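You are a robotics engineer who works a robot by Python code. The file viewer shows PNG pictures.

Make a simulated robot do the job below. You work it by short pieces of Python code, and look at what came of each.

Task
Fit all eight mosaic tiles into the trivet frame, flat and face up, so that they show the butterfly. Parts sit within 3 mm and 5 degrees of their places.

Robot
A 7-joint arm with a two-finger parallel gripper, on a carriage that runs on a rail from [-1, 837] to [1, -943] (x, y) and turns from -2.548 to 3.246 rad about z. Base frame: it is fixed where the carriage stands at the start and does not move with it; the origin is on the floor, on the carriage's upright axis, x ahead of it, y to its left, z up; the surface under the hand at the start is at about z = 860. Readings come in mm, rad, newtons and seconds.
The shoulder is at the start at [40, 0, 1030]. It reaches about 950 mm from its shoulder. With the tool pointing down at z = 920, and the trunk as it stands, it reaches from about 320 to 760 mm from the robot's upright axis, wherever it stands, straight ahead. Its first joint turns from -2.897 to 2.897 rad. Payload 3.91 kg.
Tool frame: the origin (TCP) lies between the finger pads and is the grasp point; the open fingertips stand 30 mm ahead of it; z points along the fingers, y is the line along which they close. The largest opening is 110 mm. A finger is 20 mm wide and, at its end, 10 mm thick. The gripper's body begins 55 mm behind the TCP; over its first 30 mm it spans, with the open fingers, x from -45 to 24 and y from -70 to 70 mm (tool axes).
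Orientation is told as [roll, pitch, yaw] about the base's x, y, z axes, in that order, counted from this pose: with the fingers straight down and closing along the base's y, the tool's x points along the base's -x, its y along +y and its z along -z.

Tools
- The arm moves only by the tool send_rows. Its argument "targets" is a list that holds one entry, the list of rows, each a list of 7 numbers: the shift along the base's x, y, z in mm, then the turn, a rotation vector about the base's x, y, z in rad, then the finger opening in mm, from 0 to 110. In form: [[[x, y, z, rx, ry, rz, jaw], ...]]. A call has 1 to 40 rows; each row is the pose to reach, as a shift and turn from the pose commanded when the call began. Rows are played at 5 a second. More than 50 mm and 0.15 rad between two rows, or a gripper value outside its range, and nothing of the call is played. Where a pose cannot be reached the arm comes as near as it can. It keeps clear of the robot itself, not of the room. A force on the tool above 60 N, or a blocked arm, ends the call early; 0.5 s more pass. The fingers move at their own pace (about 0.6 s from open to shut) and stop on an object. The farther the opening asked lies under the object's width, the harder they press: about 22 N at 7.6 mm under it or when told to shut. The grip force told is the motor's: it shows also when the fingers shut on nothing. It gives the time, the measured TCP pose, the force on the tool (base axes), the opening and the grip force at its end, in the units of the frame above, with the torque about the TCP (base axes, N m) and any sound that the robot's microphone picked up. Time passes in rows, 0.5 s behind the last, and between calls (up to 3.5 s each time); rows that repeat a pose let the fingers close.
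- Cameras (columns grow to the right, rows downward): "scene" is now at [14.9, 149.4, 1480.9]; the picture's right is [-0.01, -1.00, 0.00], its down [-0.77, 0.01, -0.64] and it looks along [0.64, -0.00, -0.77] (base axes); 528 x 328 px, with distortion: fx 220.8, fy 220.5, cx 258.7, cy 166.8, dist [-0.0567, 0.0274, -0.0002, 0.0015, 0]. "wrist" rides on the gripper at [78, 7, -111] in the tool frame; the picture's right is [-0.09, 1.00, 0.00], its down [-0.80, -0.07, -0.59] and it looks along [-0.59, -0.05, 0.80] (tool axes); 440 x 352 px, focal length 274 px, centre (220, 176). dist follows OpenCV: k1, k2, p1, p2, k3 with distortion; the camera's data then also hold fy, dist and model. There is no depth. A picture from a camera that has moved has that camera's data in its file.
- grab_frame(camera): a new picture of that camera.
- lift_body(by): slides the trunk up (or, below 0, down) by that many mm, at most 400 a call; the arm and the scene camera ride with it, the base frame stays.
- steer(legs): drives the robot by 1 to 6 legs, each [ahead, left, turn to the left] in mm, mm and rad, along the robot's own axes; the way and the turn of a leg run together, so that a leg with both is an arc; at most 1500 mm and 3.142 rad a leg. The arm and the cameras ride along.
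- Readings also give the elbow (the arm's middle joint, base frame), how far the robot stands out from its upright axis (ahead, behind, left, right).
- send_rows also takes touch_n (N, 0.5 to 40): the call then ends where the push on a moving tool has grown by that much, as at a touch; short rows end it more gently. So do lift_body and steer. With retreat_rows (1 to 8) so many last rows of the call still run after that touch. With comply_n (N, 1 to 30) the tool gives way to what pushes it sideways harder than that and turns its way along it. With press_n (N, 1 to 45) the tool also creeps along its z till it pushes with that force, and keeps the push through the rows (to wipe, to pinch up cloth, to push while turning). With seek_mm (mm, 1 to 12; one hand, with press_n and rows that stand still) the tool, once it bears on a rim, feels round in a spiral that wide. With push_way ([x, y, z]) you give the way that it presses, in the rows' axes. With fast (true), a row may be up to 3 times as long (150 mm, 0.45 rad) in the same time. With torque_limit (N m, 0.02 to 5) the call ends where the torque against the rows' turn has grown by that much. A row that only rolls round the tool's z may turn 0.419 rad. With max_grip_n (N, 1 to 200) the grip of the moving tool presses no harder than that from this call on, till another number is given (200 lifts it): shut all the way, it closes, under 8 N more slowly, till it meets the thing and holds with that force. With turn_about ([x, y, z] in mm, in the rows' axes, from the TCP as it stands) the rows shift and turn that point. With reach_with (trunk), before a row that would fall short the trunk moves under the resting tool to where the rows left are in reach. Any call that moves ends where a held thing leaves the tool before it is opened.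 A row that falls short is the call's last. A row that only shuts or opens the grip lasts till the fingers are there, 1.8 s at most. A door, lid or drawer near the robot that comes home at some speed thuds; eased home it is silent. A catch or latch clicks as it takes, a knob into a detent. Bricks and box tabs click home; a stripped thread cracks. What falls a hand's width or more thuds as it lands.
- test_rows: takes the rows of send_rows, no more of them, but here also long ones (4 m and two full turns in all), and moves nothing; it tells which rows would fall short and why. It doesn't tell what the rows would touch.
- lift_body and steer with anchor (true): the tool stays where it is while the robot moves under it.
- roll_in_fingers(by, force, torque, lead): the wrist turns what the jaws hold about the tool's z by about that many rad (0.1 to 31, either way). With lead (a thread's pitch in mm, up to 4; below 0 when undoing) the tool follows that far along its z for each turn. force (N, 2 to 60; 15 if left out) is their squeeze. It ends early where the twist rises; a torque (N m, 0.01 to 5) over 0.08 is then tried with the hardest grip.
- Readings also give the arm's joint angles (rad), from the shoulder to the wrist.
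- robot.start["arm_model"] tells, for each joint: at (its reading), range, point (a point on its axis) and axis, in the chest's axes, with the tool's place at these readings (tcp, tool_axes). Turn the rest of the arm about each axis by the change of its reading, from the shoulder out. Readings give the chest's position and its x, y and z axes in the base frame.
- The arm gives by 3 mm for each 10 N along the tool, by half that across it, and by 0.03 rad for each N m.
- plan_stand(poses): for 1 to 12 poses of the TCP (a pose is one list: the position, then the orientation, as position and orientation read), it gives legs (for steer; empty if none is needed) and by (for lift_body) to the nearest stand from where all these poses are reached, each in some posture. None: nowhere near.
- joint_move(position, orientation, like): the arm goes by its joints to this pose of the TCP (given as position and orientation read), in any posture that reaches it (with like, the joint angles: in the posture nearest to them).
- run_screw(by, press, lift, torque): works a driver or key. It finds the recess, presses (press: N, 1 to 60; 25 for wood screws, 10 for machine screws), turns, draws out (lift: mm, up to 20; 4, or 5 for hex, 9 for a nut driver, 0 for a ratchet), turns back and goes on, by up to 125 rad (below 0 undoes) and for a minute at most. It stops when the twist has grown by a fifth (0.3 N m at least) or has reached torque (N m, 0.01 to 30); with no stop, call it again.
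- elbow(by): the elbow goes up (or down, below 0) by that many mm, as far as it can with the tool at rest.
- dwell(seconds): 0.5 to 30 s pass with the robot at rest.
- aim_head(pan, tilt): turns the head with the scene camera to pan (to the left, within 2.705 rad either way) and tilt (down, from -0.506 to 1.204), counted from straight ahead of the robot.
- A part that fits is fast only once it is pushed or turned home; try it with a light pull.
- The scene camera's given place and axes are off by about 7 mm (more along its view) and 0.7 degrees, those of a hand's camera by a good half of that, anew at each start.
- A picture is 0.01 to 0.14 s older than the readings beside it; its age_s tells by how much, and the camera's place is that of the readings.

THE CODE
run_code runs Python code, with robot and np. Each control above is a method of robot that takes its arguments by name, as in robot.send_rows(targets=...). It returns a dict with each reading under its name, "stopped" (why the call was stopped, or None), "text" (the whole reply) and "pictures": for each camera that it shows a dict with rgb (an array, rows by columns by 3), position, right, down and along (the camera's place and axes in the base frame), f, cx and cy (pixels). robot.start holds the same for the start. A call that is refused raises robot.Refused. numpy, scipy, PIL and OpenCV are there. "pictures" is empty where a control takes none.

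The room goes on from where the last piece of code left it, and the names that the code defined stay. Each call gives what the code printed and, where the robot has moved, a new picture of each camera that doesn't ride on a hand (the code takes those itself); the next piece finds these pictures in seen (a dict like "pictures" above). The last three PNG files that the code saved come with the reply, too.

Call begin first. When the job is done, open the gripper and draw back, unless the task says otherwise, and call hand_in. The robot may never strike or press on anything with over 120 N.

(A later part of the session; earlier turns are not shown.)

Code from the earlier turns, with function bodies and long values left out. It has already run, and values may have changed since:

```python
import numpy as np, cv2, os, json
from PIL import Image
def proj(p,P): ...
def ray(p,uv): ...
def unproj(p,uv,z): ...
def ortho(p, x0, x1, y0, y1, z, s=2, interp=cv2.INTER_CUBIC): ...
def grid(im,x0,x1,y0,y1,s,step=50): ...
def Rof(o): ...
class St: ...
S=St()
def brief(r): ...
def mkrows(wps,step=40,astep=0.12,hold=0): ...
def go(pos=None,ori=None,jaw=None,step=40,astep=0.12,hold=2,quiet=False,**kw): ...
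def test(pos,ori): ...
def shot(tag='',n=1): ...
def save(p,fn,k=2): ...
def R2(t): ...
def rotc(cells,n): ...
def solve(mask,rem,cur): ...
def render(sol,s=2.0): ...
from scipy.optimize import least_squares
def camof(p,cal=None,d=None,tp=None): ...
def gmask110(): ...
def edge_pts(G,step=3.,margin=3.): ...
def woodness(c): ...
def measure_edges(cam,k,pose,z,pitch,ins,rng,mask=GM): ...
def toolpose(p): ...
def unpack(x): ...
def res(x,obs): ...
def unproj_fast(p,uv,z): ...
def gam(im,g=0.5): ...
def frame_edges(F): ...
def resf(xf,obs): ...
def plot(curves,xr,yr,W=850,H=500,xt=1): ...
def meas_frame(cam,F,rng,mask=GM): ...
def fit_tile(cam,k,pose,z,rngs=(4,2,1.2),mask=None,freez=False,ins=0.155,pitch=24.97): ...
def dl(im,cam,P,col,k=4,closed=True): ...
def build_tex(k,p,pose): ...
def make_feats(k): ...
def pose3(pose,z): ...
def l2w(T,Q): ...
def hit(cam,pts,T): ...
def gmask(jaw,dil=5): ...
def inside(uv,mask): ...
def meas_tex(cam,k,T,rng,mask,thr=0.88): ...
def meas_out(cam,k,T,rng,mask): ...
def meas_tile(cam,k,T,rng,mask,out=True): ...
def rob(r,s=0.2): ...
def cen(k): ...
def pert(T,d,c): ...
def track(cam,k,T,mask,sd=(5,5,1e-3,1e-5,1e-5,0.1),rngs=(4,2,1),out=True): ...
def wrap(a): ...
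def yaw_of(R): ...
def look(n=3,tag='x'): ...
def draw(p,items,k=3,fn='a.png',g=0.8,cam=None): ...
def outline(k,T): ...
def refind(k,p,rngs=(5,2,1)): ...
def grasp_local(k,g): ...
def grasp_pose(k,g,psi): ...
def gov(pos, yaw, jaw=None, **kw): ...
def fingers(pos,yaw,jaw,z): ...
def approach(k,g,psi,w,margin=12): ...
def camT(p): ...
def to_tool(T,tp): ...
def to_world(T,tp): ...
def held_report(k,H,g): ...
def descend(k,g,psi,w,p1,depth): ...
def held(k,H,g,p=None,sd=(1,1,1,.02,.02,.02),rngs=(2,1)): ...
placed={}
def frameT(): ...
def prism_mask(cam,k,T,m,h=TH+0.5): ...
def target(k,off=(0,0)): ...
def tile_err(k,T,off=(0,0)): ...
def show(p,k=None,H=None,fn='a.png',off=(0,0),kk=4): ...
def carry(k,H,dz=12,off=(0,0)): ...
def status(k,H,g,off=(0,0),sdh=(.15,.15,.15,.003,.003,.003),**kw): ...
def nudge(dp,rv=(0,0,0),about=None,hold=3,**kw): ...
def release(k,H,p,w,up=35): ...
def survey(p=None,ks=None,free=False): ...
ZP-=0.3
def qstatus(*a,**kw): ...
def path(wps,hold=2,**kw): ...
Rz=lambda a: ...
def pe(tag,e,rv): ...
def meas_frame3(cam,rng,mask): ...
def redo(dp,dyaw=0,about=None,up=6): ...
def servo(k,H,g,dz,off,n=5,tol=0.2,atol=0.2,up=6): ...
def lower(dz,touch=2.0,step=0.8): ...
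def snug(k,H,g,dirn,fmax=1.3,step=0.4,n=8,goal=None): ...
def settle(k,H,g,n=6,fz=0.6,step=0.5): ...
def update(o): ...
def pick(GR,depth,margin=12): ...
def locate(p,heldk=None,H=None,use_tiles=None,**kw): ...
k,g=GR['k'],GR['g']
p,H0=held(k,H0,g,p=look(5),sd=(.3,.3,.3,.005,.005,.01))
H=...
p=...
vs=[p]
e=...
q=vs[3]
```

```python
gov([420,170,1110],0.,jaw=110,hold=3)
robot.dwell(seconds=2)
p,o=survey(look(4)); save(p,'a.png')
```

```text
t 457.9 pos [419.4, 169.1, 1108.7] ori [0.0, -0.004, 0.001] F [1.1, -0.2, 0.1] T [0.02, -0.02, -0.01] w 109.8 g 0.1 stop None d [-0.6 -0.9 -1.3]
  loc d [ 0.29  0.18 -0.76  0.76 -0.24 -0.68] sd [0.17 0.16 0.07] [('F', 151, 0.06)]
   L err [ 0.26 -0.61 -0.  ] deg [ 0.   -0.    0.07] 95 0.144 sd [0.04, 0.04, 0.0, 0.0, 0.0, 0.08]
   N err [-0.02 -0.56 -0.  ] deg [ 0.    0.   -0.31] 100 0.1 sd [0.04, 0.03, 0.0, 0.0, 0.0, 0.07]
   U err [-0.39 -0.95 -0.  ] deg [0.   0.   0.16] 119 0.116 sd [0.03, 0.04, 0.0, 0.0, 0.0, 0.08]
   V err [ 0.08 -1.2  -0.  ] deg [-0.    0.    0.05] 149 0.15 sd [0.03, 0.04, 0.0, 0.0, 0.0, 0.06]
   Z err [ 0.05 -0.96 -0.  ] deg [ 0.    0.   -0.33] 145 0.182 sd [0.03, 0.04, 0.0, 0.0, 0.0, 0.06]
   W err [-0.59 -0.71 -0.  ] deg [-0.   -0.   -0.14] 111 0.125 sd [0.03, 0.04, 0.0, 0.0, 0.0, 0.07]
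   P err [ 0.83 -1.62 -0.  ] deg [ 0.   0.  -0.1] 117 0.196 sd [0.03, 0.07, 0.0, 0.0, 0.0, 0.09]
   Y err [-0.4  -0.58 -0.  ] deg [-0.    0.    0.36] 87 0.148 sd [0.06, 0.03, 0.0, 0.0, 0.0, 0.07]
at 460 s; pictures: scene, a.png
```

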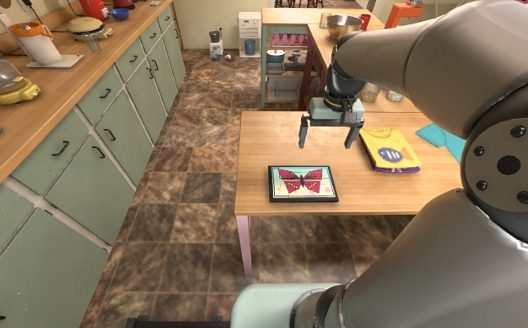

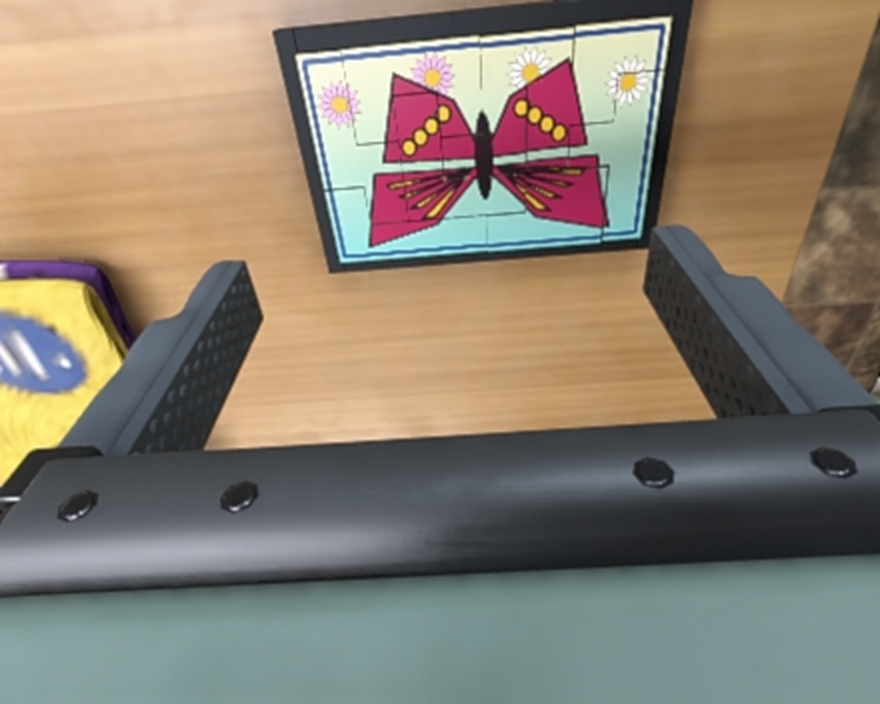

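Request:
hand_in()

```text
Handed in.
```

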